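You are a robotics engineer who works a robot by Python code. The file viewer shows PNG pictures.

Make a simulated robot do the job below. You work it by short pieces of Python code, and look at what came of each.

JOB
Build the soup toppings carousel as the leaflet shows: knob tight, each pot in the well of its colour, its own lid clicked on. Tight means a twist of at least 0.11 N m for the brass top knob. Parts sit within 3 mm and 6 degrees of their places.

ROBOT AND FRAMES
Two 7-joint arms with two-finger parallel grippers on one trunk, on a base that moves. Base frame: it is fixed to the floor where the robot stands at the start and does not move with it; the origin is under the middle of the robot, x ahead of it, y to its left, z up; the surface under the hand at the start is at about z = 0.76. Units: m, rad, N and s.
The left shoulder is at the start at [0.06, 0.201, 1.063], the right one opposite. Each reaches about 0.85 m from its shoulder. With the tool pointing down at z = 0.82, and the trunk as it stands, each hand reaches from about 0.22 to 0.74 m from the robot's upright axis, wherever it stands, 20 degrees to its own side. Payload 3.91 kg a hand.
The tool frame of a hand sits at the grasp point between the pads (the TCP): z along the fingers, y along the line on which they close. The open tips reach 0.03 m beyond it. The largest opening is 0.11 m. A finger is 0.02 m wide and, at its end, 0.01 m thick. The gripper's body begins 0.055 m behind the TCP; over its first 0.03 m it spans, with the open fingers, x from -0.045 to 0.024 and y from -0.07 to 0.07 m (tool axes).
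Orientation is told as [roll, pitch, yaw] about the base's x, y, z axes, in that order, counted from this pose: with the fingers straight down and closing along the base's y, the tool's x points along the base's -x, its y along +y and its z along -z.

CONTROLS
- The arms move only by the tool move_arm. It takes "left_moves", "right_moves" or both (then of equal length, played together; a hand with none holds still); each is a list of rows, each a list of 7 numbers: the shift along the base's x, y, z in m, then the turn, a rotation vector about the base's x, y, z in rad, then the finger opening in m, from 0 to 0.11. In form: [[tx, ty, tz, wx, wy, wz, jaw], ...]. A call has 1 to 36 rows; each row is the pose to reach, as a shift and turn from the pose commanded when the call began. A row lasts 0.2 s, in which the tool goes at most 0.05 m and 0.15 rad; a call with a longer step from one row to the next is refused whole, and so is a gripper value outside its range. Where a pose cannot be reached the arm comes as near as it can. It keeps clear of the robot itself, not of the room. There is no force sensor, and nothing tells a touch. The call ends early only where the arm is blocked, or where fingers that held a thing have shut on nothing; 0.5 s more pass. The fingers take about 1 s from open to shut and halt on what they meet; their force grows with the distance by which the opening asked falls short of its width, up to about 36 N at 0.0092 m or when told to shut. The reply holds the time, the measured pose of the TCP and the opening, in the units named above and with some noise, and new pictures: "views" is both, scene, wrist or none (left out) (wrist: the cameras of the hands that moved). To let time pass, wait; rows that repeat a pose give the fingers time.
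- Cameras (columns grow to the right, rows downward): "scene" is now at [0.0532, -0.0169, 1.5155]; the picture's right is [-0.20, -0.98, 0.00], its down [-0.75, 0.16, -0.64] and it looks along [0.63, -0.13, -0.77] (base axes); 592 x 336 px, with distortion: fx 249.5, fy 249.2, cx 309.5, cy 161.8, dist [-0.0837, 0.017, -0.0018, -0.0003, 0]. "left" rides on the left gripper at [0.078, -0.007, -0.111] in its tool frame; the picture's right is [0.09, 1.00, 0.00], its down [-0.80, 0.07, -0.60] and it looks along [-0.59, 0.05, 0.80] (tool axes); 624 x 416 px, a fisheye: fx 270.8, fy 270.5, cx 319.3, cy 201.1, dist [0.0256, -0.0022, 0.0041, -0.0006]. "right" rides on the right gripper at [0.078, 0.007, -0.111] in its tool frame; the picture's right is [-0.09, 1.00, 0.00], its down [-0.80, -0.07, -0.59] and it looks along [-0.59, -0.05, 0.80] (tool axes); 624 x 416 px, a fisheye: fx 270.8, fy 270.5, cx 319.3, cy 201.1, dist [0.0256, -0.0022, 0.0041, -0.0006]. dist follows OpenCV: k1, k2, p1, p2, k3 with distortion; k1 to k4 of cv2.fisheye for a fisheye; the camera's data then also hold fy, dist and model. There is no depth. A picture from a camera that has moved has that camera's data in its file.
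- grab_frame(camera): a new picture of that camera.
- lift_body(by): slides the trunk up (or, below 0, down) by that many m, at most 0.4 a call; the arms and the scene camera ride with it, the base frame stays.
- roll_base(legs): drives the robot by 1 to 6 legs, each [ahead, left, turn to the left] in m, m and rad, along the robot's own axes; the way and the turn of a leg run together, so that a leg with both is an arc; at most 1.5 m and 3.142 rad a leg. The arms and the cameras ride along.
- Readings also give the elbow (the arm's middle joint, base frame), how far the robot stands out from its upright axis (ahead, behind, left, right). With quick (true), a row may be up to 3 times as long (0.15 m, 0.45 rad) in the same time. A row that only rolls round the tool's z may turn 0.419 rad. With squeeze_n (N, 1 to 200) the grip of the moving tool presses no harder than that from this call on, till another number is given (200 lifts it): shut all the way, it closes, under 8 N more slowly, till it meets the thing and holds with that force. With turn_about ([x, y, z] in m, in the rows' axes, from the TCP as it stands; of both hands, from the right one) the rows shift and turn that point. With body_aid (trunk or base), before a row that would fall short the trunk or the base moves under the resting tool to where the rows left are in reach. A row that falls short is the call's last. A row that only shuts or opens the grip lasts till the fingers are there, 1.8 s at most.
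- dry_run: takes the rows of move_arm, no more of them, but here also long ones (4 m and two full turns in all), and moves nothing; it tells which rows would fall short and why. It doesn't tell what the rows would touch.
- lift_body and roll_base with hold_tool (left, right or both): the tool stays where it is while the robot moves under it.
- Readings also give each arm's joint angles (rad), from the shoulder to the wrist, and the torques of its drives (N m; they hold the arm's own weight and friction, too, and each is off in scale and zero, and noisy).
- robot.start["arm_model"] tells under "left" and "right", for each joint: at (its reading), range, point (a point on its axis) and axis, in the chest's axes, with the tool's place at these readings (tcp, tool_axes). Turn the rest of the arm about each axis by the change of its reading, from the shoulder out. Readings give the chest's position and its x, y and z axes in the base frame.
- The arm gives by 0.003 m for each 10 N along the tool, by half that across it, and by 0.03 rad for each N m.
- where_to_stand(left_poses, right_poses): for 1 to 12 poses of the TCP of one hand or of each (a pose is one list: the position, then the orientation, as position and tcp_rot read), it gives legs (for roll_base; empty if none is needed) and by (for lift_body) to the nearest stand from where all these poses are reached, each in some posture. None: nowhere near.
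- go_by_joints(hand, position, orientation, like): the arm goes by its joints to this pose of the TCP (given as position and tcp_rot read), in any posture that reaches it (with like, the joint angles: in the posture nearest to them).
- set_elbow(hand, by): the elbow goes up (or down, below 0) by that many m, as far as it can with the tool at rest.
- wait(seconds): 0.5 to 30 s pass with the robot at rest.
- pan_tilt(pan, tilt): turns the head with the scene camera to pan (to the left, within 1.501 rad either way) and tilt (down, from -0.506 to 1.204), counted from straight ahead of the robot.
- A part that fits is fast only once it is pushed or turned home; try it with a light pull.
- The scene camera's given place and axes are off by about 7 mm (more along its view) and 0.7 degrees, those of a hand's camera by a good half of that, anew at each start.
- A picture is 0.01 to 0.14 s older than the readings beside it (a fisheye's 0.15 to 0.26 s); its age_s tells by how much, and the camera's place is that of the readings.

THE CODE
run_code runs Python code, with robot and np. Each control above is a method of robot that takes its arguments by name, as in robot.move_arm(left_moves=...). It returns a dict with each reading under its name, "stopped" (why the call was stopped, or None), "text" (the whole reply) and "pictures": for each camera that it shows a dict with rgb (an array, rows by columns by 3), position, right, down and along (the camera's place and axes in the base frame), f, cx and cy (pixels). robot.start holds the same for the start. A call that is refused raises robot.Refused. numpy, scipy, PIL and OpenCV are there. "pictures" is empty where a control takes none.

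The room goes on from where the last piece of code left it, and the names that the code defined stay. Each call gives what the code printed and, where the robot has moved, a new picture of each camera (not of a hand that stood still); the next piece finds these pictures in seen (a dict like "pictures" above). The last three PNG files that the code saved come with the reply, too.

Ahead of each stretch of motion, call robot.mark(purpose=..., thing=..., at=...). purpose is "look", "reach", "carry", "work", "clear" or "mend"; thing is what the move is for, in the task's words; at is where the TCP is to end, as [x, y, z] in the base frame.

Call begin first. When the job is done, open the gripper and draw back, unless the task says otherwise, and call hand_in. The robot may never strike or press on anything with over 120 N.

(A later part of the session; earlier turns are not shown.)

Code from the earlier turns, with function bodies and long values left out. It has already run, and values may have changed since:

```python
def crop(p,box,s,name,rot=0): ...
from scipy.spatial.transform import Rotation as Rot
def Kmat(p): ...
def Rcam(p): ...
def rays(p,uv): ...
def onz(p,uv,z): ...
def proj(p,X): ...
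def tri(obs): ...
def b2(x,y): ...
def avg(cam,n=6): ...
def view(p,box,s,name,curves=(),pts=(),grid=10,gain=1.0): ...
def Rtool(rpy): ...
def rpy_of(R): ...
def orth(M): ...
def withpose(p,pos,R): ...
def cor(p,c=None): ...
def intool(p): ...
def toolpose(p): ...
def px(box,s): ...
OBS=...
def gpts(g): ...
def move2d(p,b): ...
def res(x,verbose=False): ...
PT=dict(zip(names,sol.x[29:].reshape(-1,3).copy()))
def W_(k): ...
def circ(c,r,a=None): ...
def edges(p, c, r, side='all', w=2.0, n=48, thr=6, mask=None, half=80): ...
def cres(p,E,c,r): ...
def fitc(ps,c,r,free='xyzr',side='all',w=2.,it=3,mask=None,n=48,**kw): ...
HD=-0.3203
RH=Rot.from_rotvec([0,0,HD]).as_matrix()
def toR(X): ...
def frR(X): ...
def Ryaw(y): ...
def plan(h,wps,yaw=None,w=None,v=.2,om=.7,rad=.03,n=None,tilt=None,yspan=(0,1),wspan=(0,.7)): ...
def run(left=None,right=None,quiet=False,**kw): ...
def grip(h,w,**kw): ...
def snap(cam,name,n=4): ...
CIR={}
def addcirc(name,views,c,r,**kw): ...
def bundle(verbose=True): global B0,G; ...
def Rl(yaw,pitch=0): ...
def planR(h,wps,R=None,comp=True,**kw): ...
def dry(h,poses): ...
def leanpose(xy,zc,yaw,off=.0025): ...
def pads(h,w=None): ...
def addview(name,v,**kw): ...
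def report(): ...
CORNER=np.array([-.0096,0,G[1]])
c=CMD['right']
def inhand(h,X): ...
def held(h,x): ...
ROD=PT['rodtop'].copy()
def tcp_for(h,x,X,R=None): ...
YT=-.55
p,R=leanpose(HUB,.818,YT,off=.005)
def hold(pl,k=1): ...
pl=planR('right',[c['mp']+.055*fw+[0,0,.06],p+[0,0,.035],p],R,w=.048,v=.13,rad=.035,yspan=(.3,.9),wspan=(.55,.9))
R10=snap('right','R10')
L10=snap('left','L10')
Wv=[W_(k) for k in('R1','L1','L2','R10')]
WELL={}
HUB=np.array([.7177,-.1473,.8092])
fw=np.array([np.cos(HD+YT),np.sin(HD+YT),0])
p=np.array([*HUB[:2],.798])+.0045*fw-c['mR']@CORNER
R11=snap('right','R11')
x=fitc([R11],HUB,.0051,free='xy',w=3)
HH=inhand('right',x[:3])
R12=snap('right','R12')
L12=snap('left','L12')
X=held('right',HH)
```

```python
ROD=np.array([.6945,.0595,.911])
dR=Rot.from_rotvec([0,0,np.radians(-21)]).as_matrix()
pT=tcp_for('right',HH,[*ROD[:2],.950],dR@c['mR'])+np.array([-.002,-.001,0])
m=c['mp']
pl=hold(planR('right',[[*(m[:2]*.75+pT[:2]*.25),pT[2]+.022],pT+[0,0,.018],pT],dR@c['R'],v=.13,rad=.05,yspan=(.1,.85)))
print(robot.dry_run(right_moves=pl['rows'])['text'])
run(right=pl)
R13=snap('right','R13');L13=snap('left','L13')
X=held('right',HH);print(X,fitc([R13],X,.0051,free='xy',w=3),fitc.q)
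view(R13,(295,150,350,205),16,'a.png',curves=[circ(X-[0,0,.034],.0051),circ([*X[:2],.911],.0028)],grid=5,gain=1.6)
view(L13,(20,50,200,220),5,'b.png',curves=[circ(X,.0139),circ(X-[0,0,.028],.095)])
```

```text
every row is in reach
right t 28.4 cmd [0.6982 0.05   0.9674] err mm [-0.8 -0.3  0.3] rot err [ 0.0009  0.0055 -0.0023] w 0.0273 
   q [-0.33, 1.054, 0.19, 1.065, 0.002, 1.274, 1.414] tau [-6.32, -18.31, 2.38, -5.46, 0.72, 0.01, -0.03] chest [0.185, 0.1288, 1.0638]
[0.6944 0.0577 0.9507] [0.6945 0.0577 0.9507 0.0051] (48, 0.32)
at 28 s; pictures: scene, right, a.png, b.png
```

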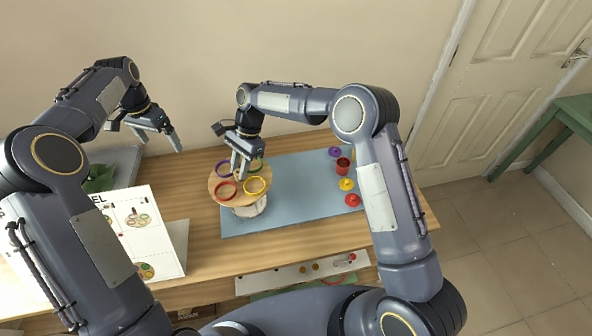

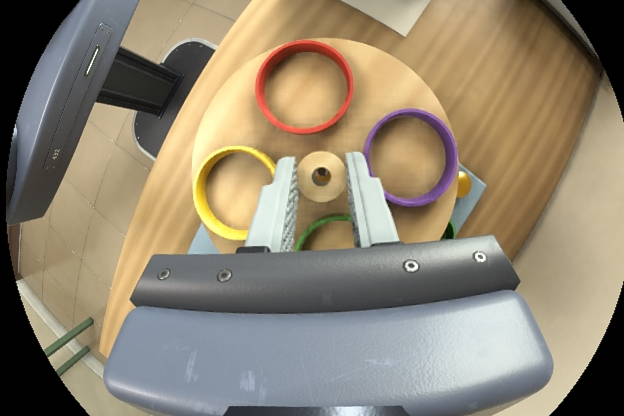

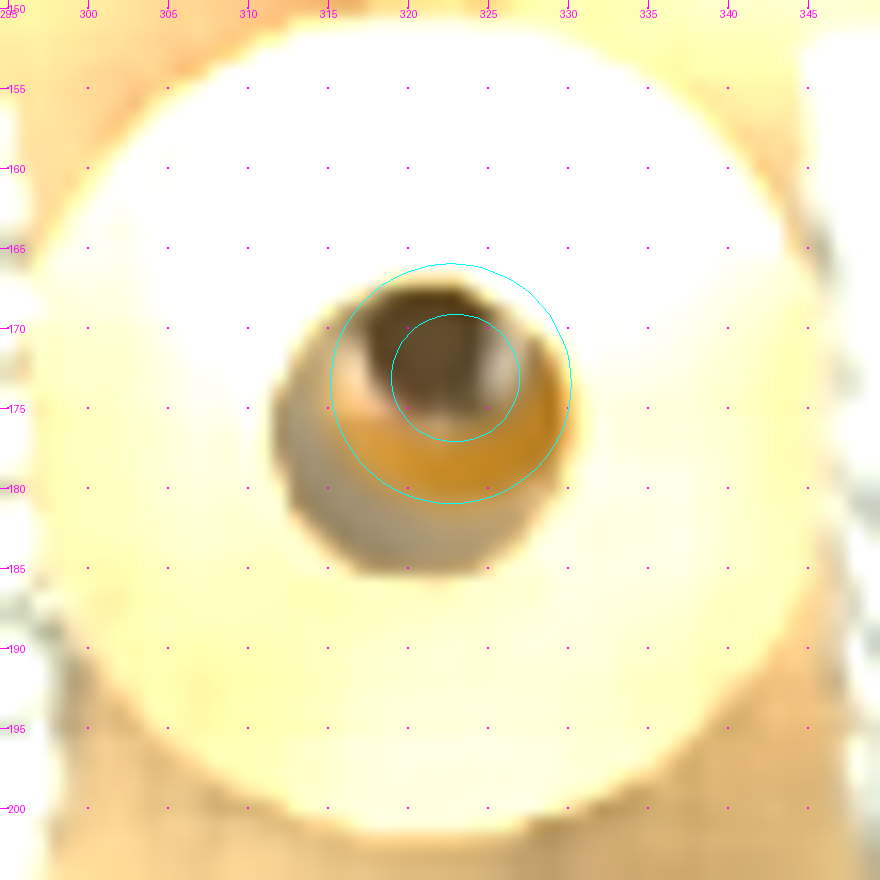

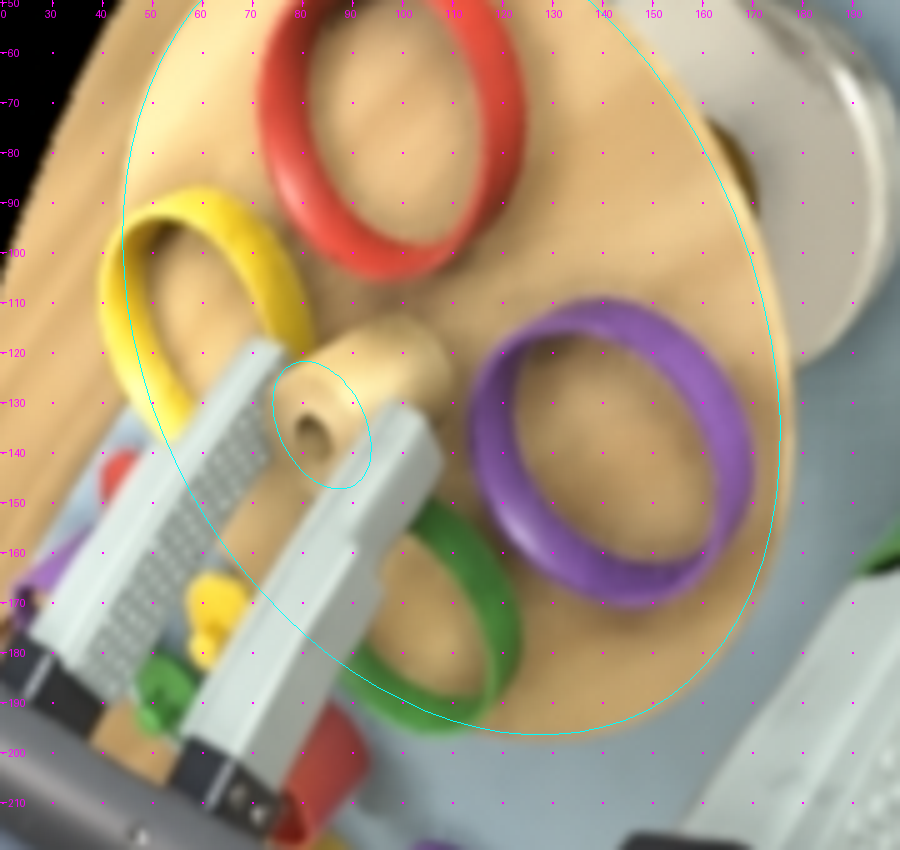

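```python
d=onz(R13,(321.4,171.0),.911)-X;print(d);d=np.array([d[0]*.7,d[1]*1.2])
rows=[[*d,z,0,0,0,0] for z in(-.001,-.003,-.007,-.011,-.016,-.021,-.026,-.028)]
run(right=dict(rows=rows,dy=0))
R14=snap('right','R14');L14=snap('left','L14')
X=held('right',HH);print(X,fitc([R14],X,.0051,free='xy',w=3),fitc.q)
view(R14,(295,150,350,205),12,'a.png',curves=[circ(X-[0,0,.034],.0051),circ([*X[:2],.911],.0028)],grid=5,gain=1.3)
view(L14,(20,20,220,200),4,'b.png',curves=[circ(X,.0139),circ(X-[0,0,.028],.095)])
```

```text
[-0.0014  0.0012 -0.0397]
right t 30.4 cmd [0.6972 0.0514 0.9394] err mm [-1.2  0.3  0.3] rot err [-0.0016  0.0016 -0.0045] w 0.0273 
   q [-0.319, 1.086, 0.182, 1.101, -0.002, 1.208, 1.396] tau [-7.88, -17.24, 3.5, -4.44, 1.16, 0.24, 0.03] chest [0.185, 0.1286, 1.0638]
[0.6931 0.0596 0.9227] [0.693  0.0599 0.9227 0.0051] (48, 0.29)
at 30 s; pictures: scene, right, a.png, b.png
```

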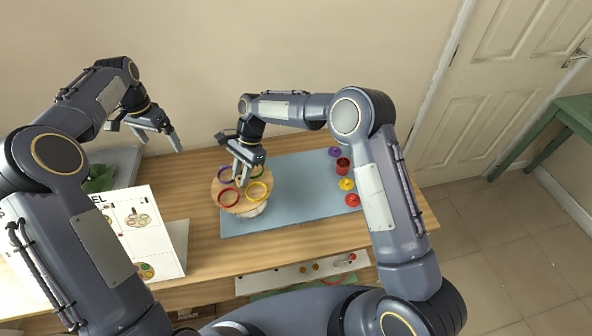

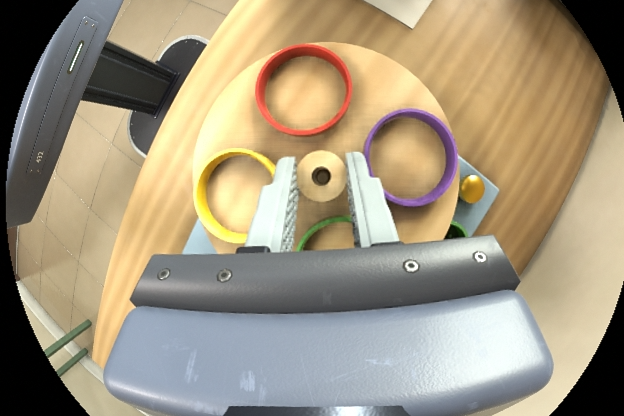

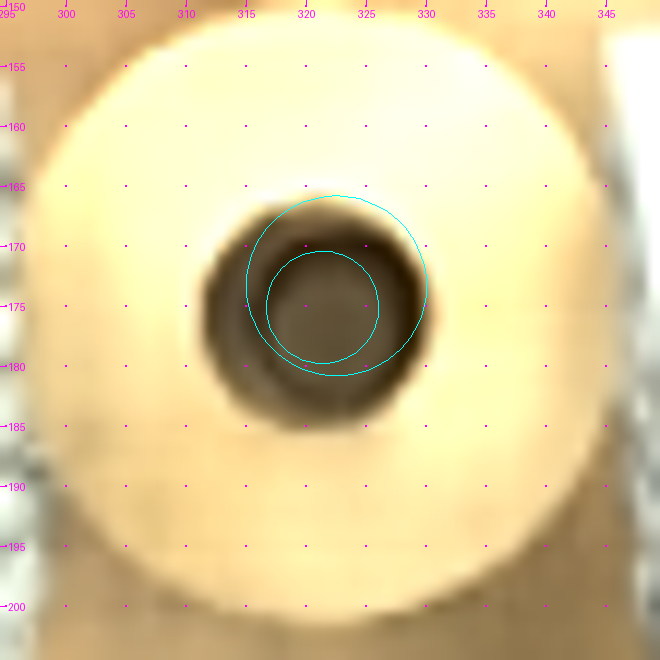

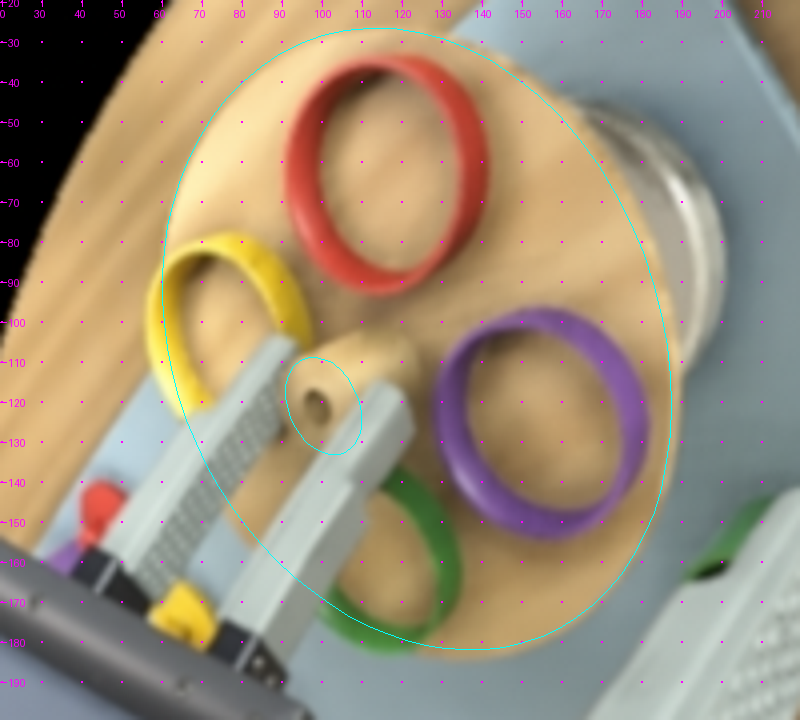

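```python
rows=[[.001,-.0007,z,0,0,0,0] for z in(-.002,-.007,-.015,-.025,-.035,-.042,-.045)]
run(right=dict(rows=rows,dy=0))
R15=snap('right','R15');L15=snap('left','L15')
X=held('right',HH);print(X,fitc([R15],X,.0139,free='xy',w=3),fitc.q)
view(R15,(190,30,460,260),4,'a.png',curves=[circ(X,.0139),circ([*X[:2],.911],.0028),circ(X-[0,0,.028],.095)])
view(L15,(40,20,240,200),4,'b.png',curves=[circ(X,.0139),circ(X-[0,0,.028],.095),circ(ROD,.003)])
```

```text
right t 32.2 cmd [0.6982 0.0507 0.8944] err mm [-1.1  0.5  0.6] rot err [-0.0005  0.0052  0.0005] w 0.0272 
   q [-0.297, 1.159, 0.169, 1.105, -0.005, 1.138, 1.358] tau [-7.23, -19.2, 3.02, -4.62, 0.82, -0.41, 0.03] chest [0.1847, 0.1286, 1.0638]
[0.6941 0.0591 0.878 ] [0.694  0.0594 0.878  0.0139] (41, 0.54)
at 32 s; pictures: scene, right, a.png, b.png
```

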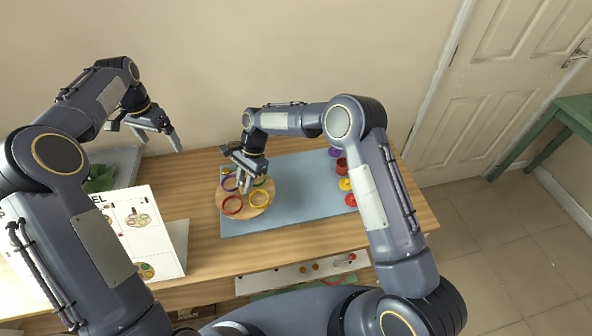

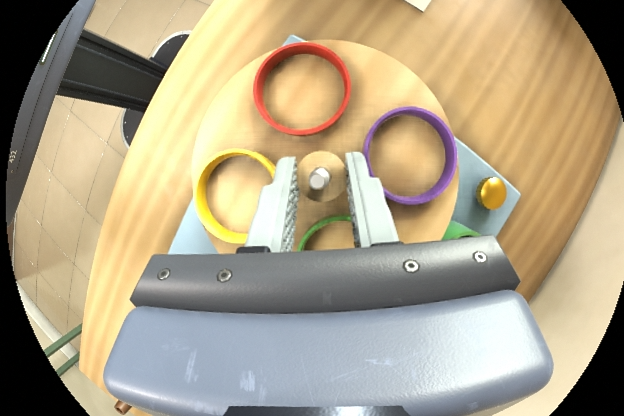

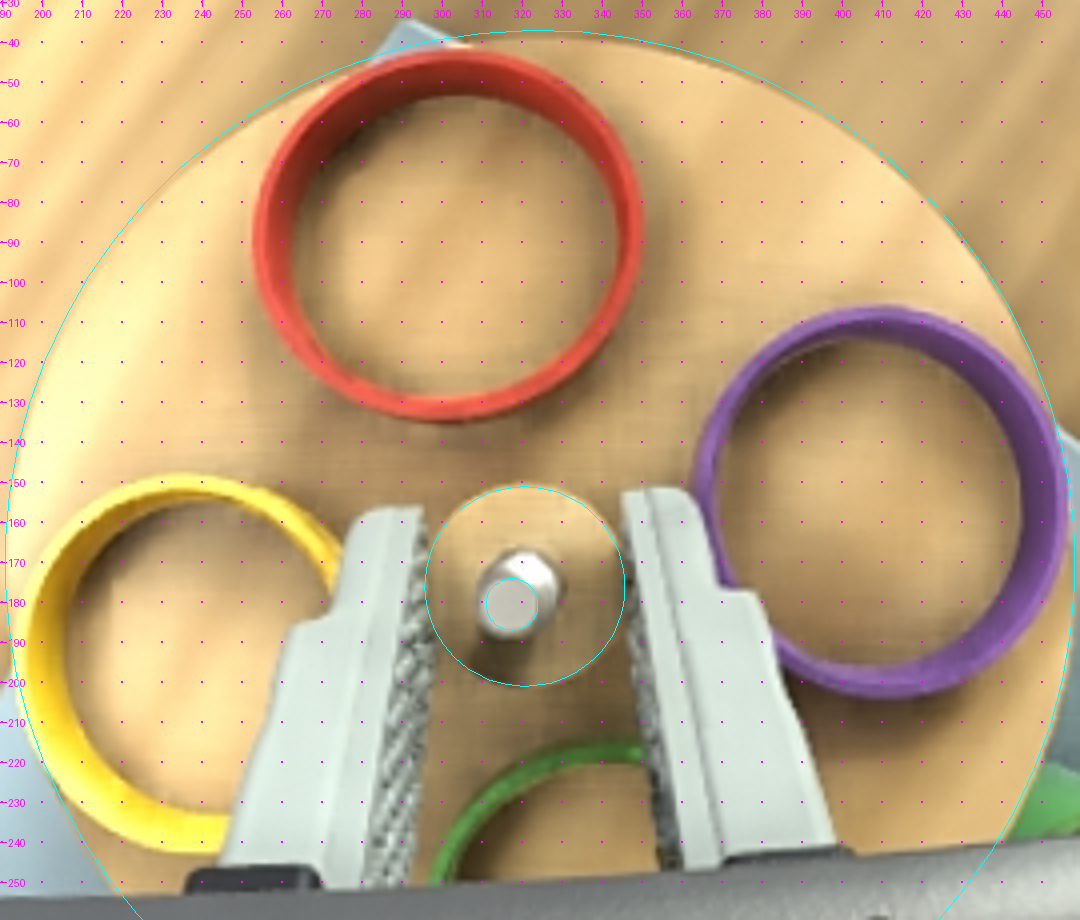

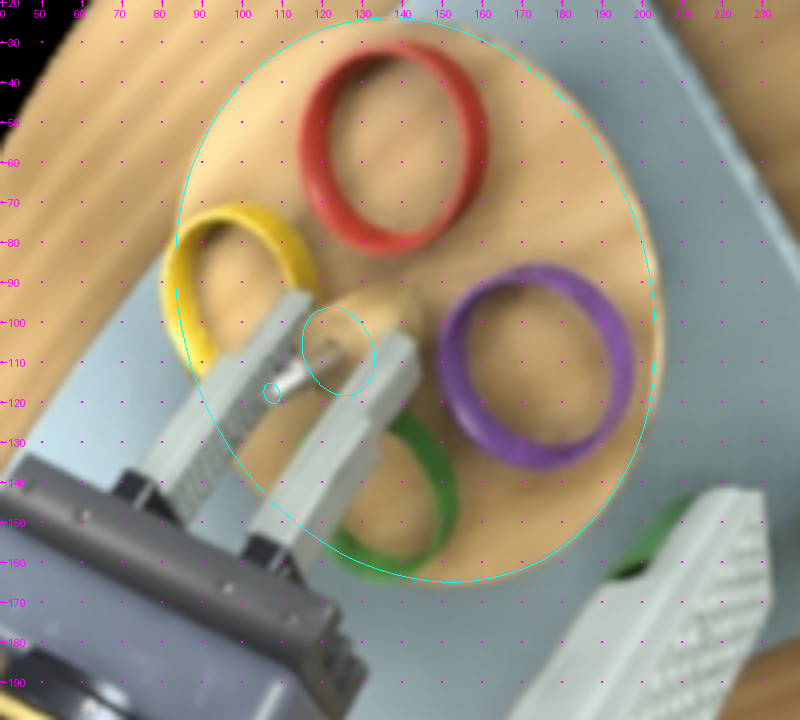

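```python
run(right=plan('right',[c['p']+[0,0,-.038]],n=6))
print(held('right',HH))
robot.mark(purpose="clear",thing="carousel tray",at=(c['mp']+[.02,-.05,.05]).tolist())
grip('right',.046)
R16=snap('right','R16');L16=snap('left','L16')
X=held('right',HH);print(X,fitc([R16],X-[0,0,.028],.095,free='xyz',w=3),fitc.q,fitc([W_('R11')],HUB-[0,0,.028],.095,free='xyz',w=3))
view(R16,(190,30,460,260),4,'a.png',curves=[circ(X,.0139),circ([*X[:2],.911],.0028),circ(X-[0,0,.028],.095)])
SL=PT['sleeve'];print(SL)
view(W_('R1'),(195,105,245,155),14,'b.png',curves=[circ(SL,.009),circ(SL-[0,0,.0315],.012),circ(SL-[0,0,.063],.009)])
view(W_('R10'),(5,160,105,245),9,'c.png',curves=[circ(SL,.009),circ(SL-[0,0,.0315],.012),circ(SL-[0,0,.063],.009)])
```

```text
right t 33.8 cmd [0.6982 0.0507 0.8564] err mm [-1.5  0.   0.9] rot err [-0.0005  0.0017 -0.0035] w 0.0272 
   q [-0.279, 1.22, 0.161, 1.11, -0.009, 1.073, 1.33] tau [-7.77, -17.58, 3.74, -3.68, 1.01, 0.08, 0.0] chest [0.1858, 0.1285, 1.0643]
[0.6938 0.0587 0.8403]
right t 34.6 cmd [0.6982 0.0507 0.8564] err mm [-1.9  1.7 -0. ] rot err [-0.0005  0.0035 -0.0019] w 0.0461 
   q [-0.281, 1.222, 0.161, 1.11, -0.007, 1.072, 1.332] tau [-6.11, -18.43, 2.49, -4.21, 0.47, 0.17, -0.02] chest [0.1858, 0.1289, 1.0642]
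[0.6934 0.0604 0.8394] [0.6946 0.0582 0.8091 0.095 ] (35, 0.1) [ 0.7187 -0.1456  0.7807  0.095 ]
[ 0.4833 -0.353   0.8379]
at 35 s; pictures: scene, right, a.png, b.png, c.png
```

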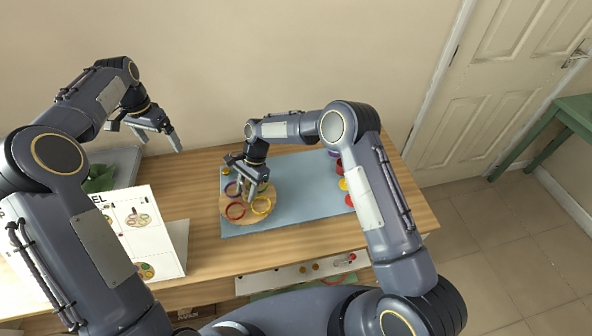

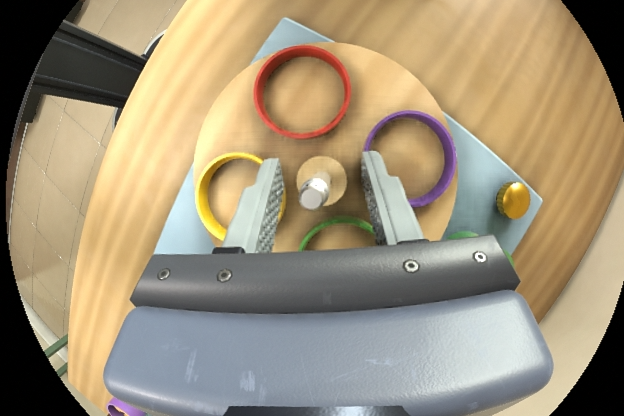

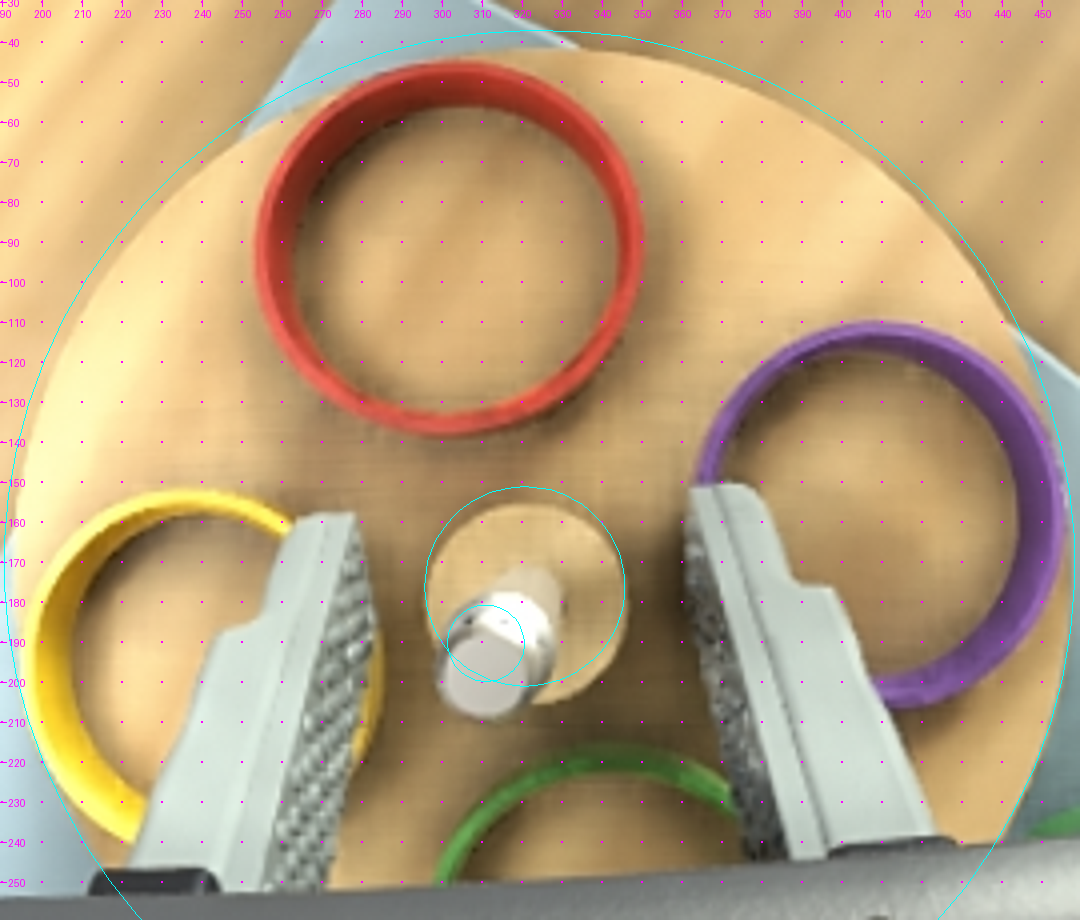

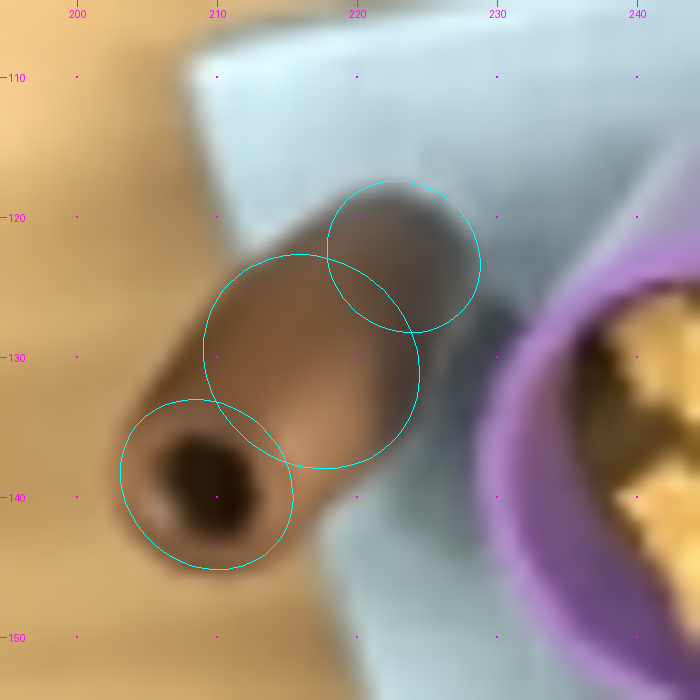

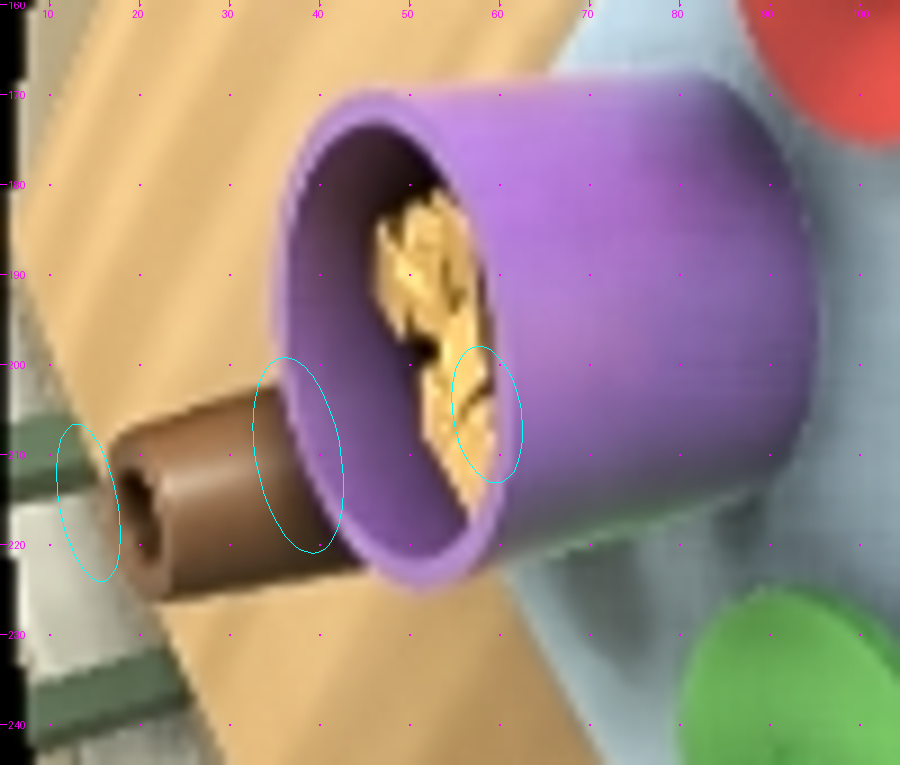

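```python
SL,e=tri([(W_('R1'),(209.3,139.3)),(W_('R2'),(7.8,212.3)),(W_('R10'),(20,217)),(W_('S1'),OBS['sleeve']['S1'])]);print(SL,e)
TH=np.radians(31);YS=-np.pi/2
fw=np.array([np.cos(HD-.917),np.sin(HD-.917),0])
p,R=leanpose(SL,.848,YS,off=.003)
robot.mark(purpose="reach",thing="brown sleeve",at=(p-[0,0,.052]).tolist())
pl=hold(planR('right',[c['mp']+.055*fw+[0,0,.055],p+[0,0,.04],p],R,v=.2,rad=.04,yspan=(.15,.85)))
print(robot.dry_run(right_moves=pl['rows'])['text'])
run(right=pl)
R17=snap('right','R17');L17=snap('left','L17')
print(fitc([R17],SL,.0051,free='xyr',w=4),fitc.q)
view(R17,(240,80,410,240),5,'a.png',curves=[circ(SL,.0051),circ([*SL[:2],.805],.012)]+pads('right'))
X=np.array([.6943,.0587,.838])
view(L17,(70,20,240,170),5,'b.png',curves=[circ(X,.0139),circ(X-[0,0,.028],.095),circ(ROD,.003)])
```

```text
[ 0.4854 -0.3563  0.8326] [array([0.2, 0.5]), array([ 0.3, -1.5]), array([-1.2,  1.2]), array([-0.2,  0.1])]
every row is in reach
right t 39.1 cmd [ 0.4846 -0.3659  0.8755] err mm [-2.1  2.5  2.5] rot err [ 0.0017 -0.0043  0.0046] w 0.0461 
   q [0.623, 0.658, 0.023, 1.534, 0.169, 1.065, 0.869] tau [-4.66, -16.48, 1.47, -3.18, 0.45, 0.24, 0.02] chest [0.1841, 0.1262, 1.0627]
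[ 0.4836 -0.3562  0.8326  0.0038] (47, 0.17)
at 39 s; pictures: scene, right, a.png, b.png
```

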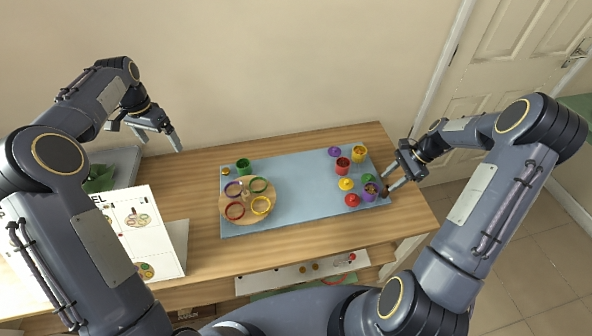

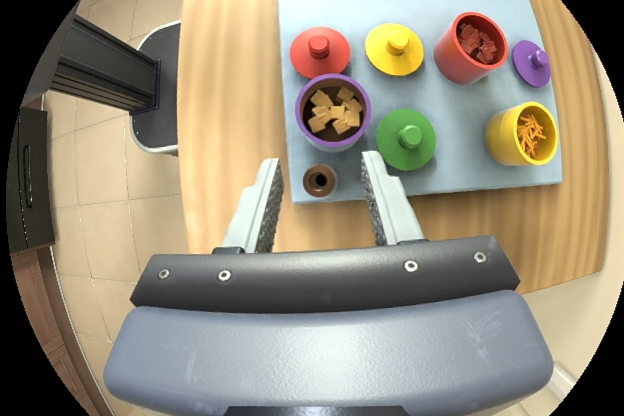

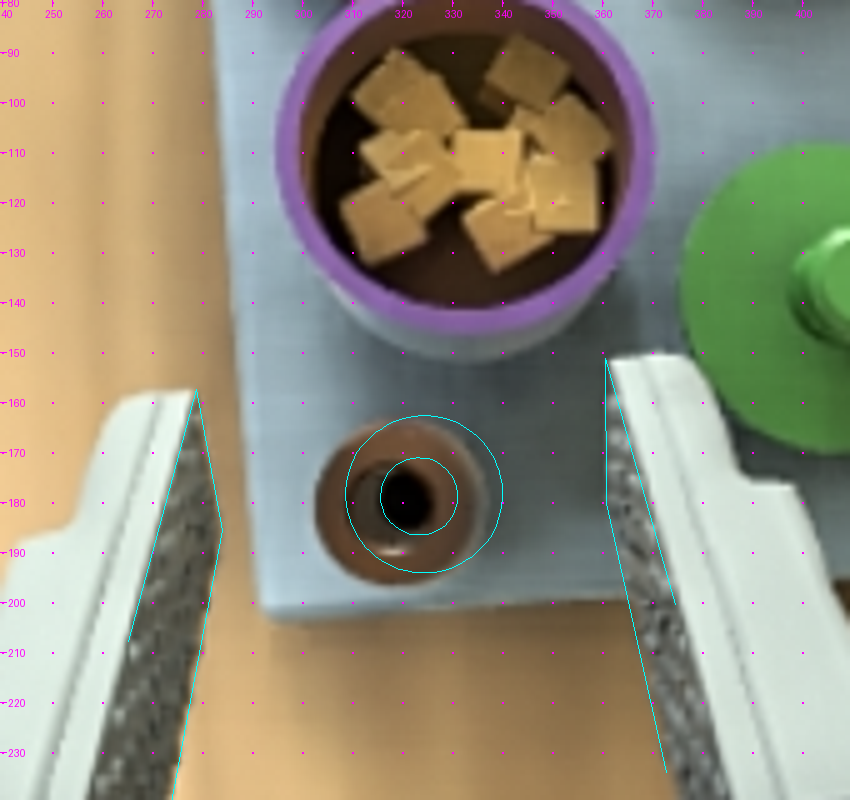

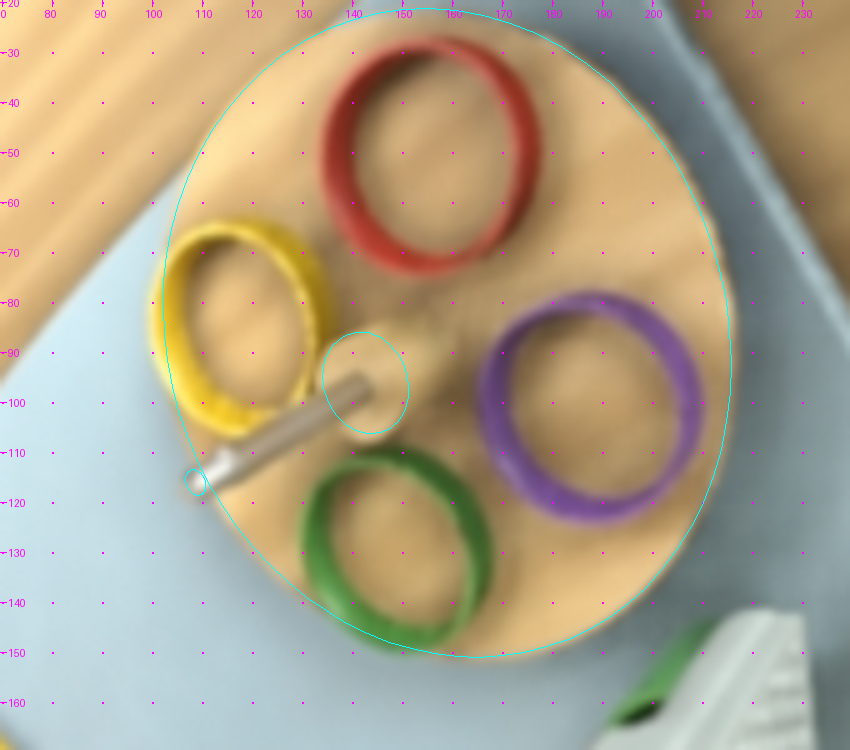

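```python
a=fitc([R17],onz(R17,(319.5,180),.805),.0125,free='xyr');print(a,fitc.q,onz(R17,(320,179.7),.775))
print('ppot',fitc([R17],CIR['pin']['x'][:3],.027,free='xyr',w=3),fitc.q)
SL=np.array([*a[:2],.833]);fw=np.array([np.cos(HD+YS),np.sin(HD+YS),0])
p=np.array([*SL[:2],.796])+.003*fw-c['mR']@CORNER
run(right=planR('right',[p+[0,0,.04],p],w=.042,v=.08,rad=.01))
R18=snap('right','R18');a=fitc([R18],[*SL[:2],.805],a[3],free='xy',w=3);print(a,fitc.q,'in hand',inhand('right',a[:3]),'corner',held('right',CORNER))
view(R18,(240,80,410,240),5,'a.png',curves=[circ([*a[:2],.833],.0051),circ(a[:3],a[3])]+pads('right'))
if abs(inhand('right',a[:3])[1])<.002:
    run(right=dict(rows=[[0,0,0,0,0,0,0]]*2,dy=0),squeeze_n=20)
    R19=snap('right','R19');a=fitc([R19],a[:3],a[3],free='xy',w=3);print(a,fitc.q);HS=inhand('right',a[:3])
    view(R19,(280,140,365,220),10,'b.png',curves=[circ([*a[:2],.833],.0051),circ([*a[:2],.775],.0051),circ(a[:3],a[3])],gain=1.5)
```

```text
[ 0.4807 -0.3564  0.805   0.0124] (47, 0.13) [ 0.4807 -0.356   0.775 ]
ppot [ 0.512  -0.3124  0.822   0.0253] (37, 0.29)
right t 40.5 cmd [ 0.48   -0.3669  0.821 ] err mm [-2.2  1.5  1. ] rot err [ 0.0052 -0.0026  0.0056] w 0.042 
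   q [0.66, 0.777, 0.016, 1.515, 0.176, 0.976, 0.808] tau [-4.36, -16.99, 1.21, -2.96, 0.39, 0.29, -0.05] chest [0.1842, 0.1261, 1.0627]
[ 0.4799 -0.3574  0.805   0.0124] (46, 0.39) in hand [-0.0019 -0.0005  0.0188] corner [ 0.4795 -0.3601  0.7946]
right t 42.0 cmd [ 0.48   -0.3669  0.821 ] err mm [-1.8  1.2  2.6] rot err [ 0.0007 -0.0044  0.0056] w 0.025 
   q [0.658, 0.773, 0.014, 1.52, 0.176, 0.97, 0.81] tau [-3.69, -16.05, 1.14, -2.94, 0.15, -0.01, -0.04] chest [0.1841, 0.1264, 1.0628]
[ 0.479  -0.3579  0.805   0.0124] (40, 0.26)
at 42 s; pictures: scene, right, a.png, b.png
```

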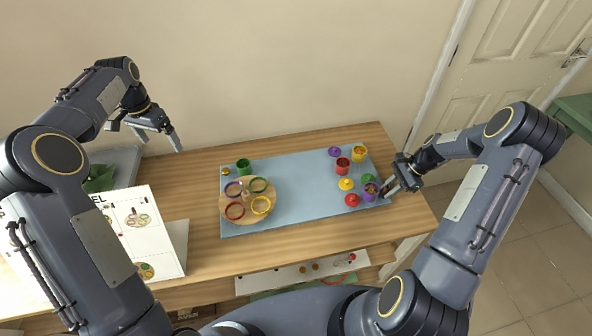

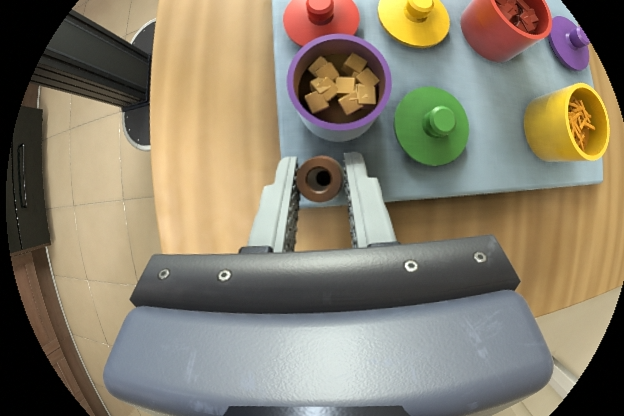

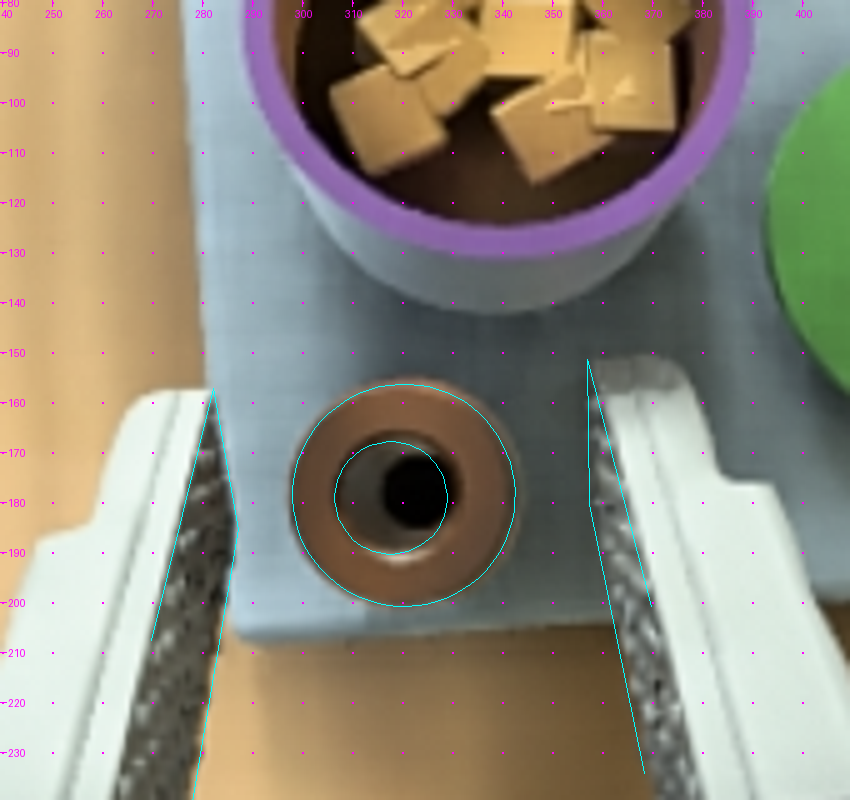

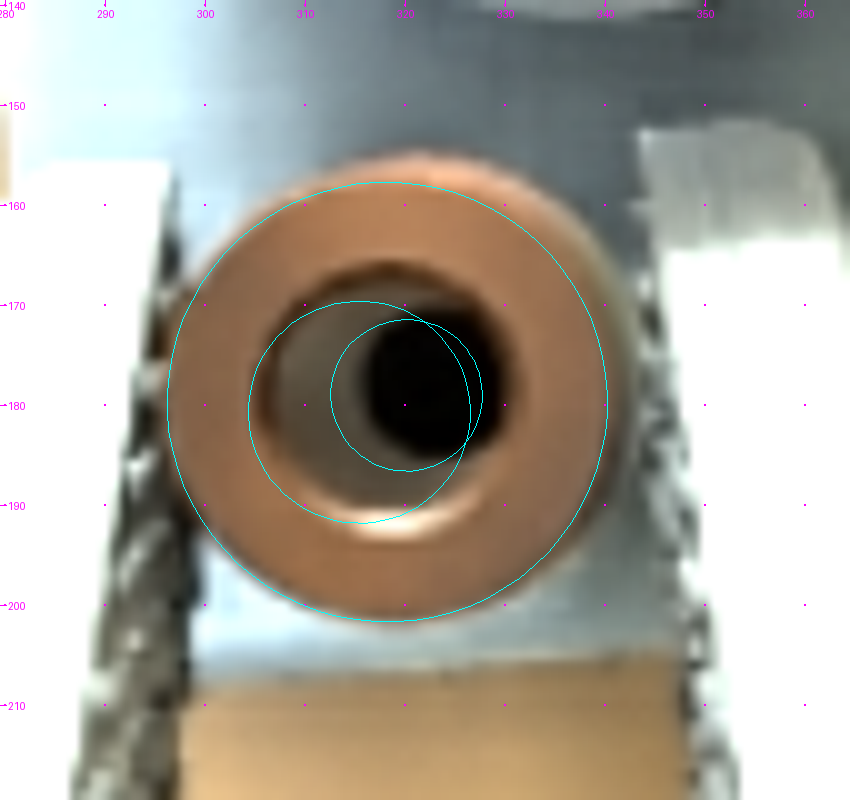

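```python
HS=inhand('right',onz(R19,(323.4,178.1),.775));print(HS,onz(R19,(323.4,178.1),.775),onz(R19,(318.3,179),.833))
ROD=np.array([.6943,.0590,.911])
pT=tcp_for('right',HS,[*ROD[:2],.919]);m=c['mp']
robot.mark(purpose="carry",thing="brown sleeve",at=(pT-[0,0,.08]).tolist())
pl=hold(planR('right',[m+[0,0,.12],pT+[0,0,.025],pT],v=.2,rad=.06))
print(robot.dry_run(right_moves=pl['rows'])['text'])
run(right=pl)
R20=snap('right','R20');L20=snap('left','L20')
X=held('right',HS);print(X)
view(R20,(295,150,350,205),16,'a.png',curves=[circ(X,.0051),circ(X+[0,0,.058],.0051),circ([*X[:2],.911],.0028)],grid=5,gain=1.4)
view(L20,(30,70,170,190),6,'b.png',curves=[circ(X,.009),circ(X+[0,0,.058],.009),circ(ROD,.003)])
```

```text
[-0.0182  0.0003  0.0457] [ 0.4812 -0.3582  0.775 ] [ 0.4805 -0.3577  0.833 ]
every row is in reach
right t 46.3 cmd [0.6931 0.0503 0.965 ] err mm [-1.  -0.8  1.7] rot err [-0.0018 -0.0035  0.0037] w 0.025 
   q [-0.349, 0.862, 0.11, 1.442, 0.131, 0.763, 1.892] tau [-5.1, -16.21, 2.49, -4.66, 0.51, -0.32, -0.04] chest [0.1841, 0.1297, 1.0629]
[0.695  0.0569 0.9181]
at 46 s; pictures: scene, right, a.png, b.png
```

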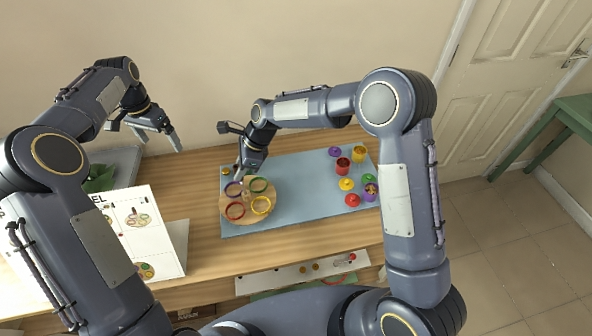

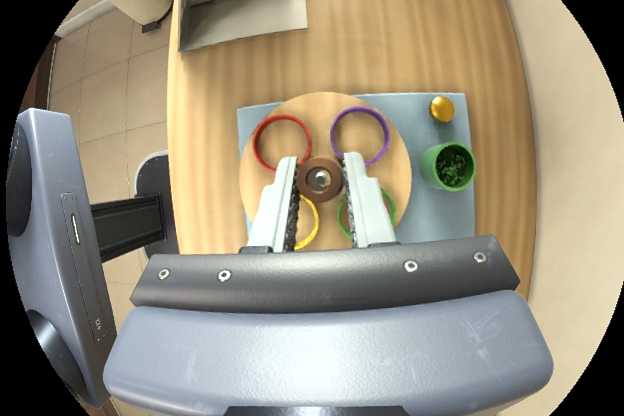

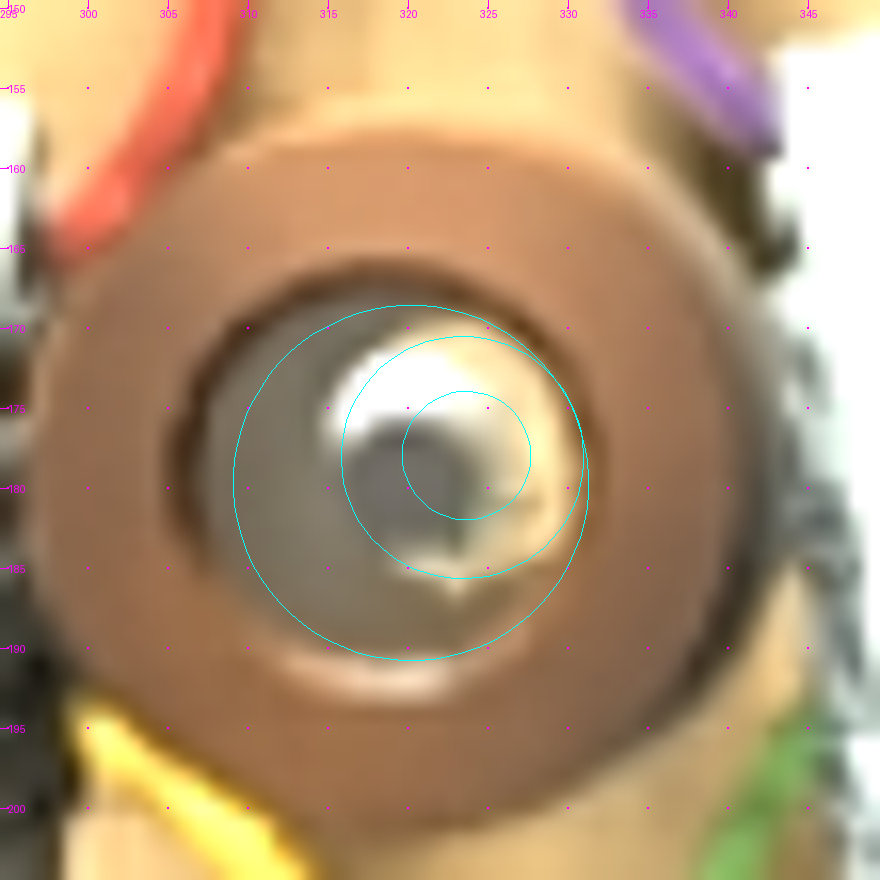

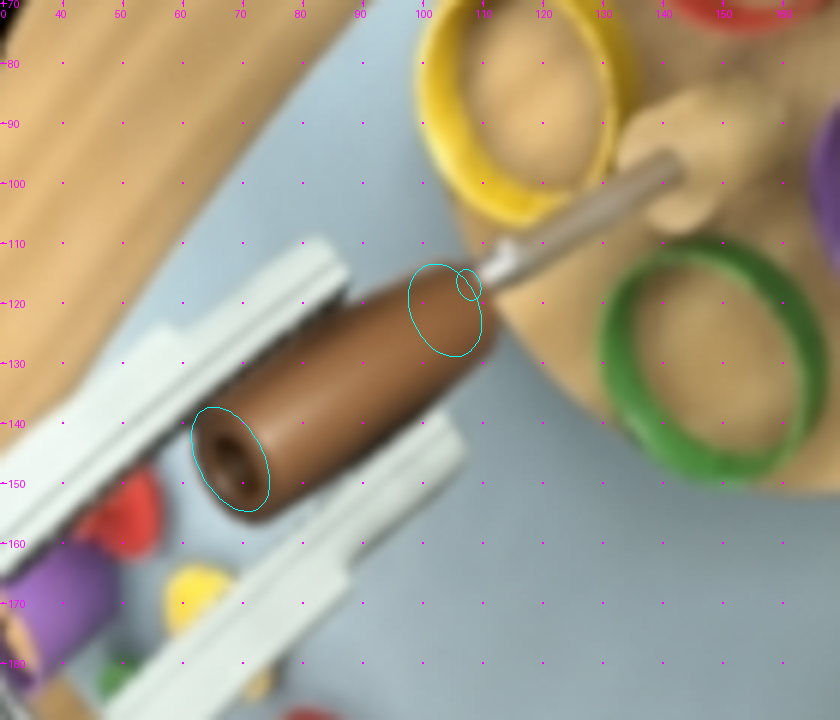

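```python
d=(onz(R20,(320.2,180.0),.911)-onz(R20,(323,177.5),X[2]))[:2];print(d)
rows=[[*d,z,0,0,0,0] for z in(-.001,-.003,-.003)]
run(right=dict(rows=rows,dy=0))
R21=snap('right','R21');L21=snap('left','L21')
X=held('right',HS);print(X)
view(R21,(295,150,350,205),16,'a.png',curves=[circ(X,.0051),circ([*X[:2],.911],.0028)],grid=5,gain=1.2)
view(L21,(30,70,170,190),6,'b.png',curves=[circ(X,.009),circ(X+[0,0,.058],.009),circ(ROD,.003)])
```

```text
[-0.0027 -0.0009]
right t 47.0 cmd [0.6904 0.0495 0.962 ] err mm [ 0.2 -0.1  1.8] rot err [-0.0008 -0.0043  0.0036] w 0.025 
   q [-0.346, 0.86, 0.11, 1.457, 0.133, 0.75, 1.887] tau [-5.65, -15.59, 2.24, -4.62, 0.45, -0.32, 0.04] chest [0.1842, 0.1297, 1.0629]
[0.6936 0.0567 0.9152]
at 47 s; pictures: scene, right, a.png, b.png
```

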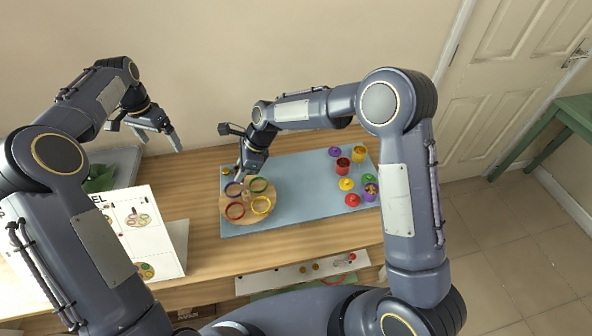

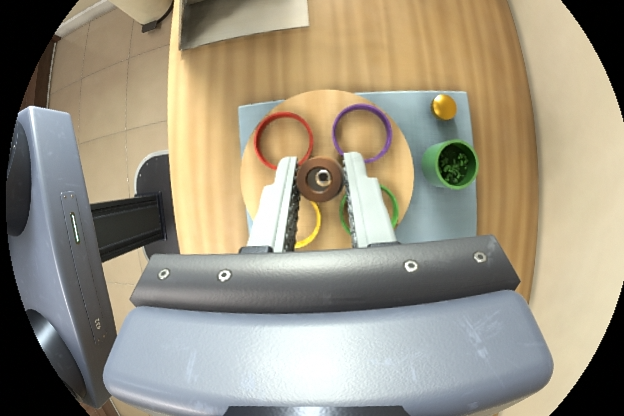

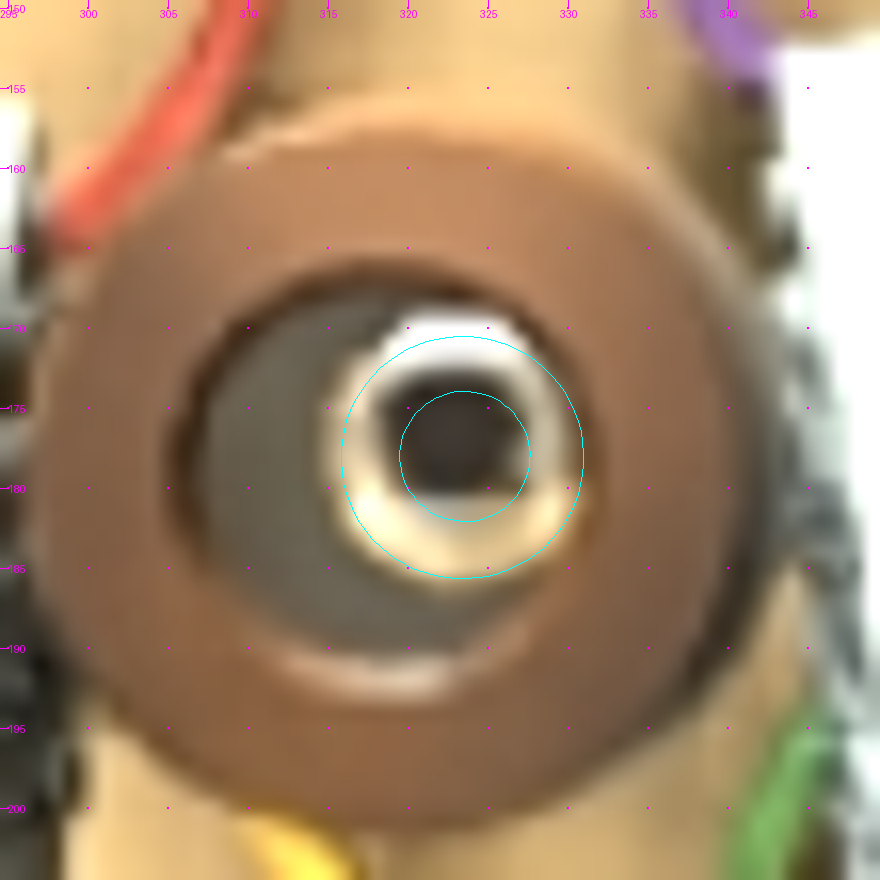

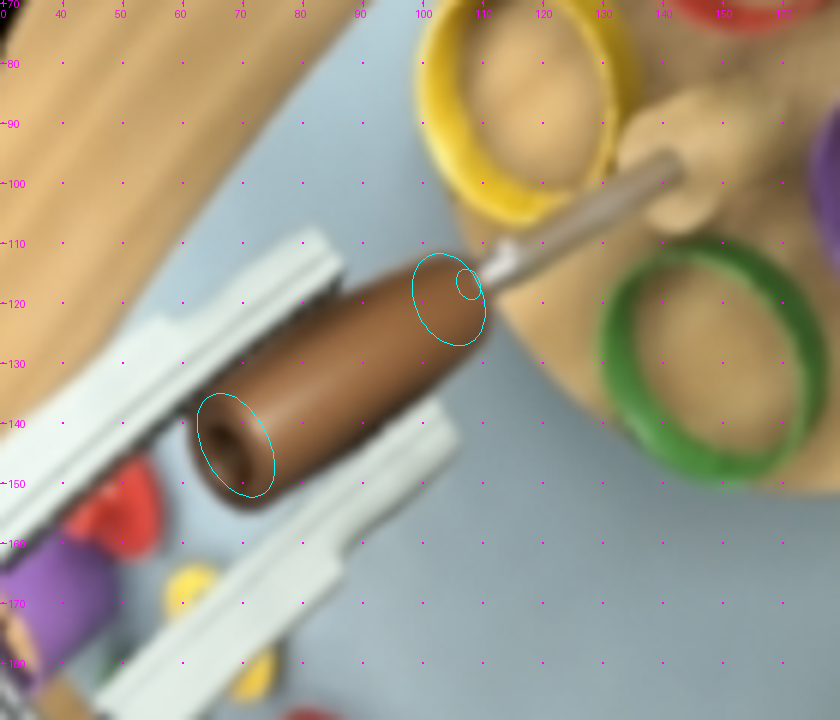

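```python
d=(RH@[0,.0006,0])[:2]
rows=[[*d,z,0,0,0,0] for z in(-.002,-.006,-.011,-.017,-.024,-.030,-.033)]
e0=(c['mp']-c['p'])[2]
run(right=dict(rows=rows,dy=0))
R22=snap('right','R22');L22=snap('left','L22');X=held('right',HS);print(X)
view(R22,(295,150,350,205),10,'a.png',curves=[circ(X,.0051),circ([*X[:2],.911],.0028)],grid=5,gain=1.6)
view(L22,(50,60,190,180),6,'b.png',curves=[circ(X,.009),circ(X+[0,0,.058],.009),circ(ROD,.003)])
```

```text
right t 48.8 cmd [0.6906 0.05   0.929 ] err mm [-0.5 -0.4 -0.7] rot err [ 0.0023 -0.005   0.002 ] w 0.025 
   q [-0.321, 0.916, 0.113, 1.48, 0.14, 0.675, 1.848] tau [-5.53, -14.19, 2.62, -2.9, 0.44, 0.49, -0.04] chest [0.1843, 0.1296, 1.063]
[0.6931 0.0571 0.8798]
at 49 s; pictures: scene, right, a.png, b.png
```

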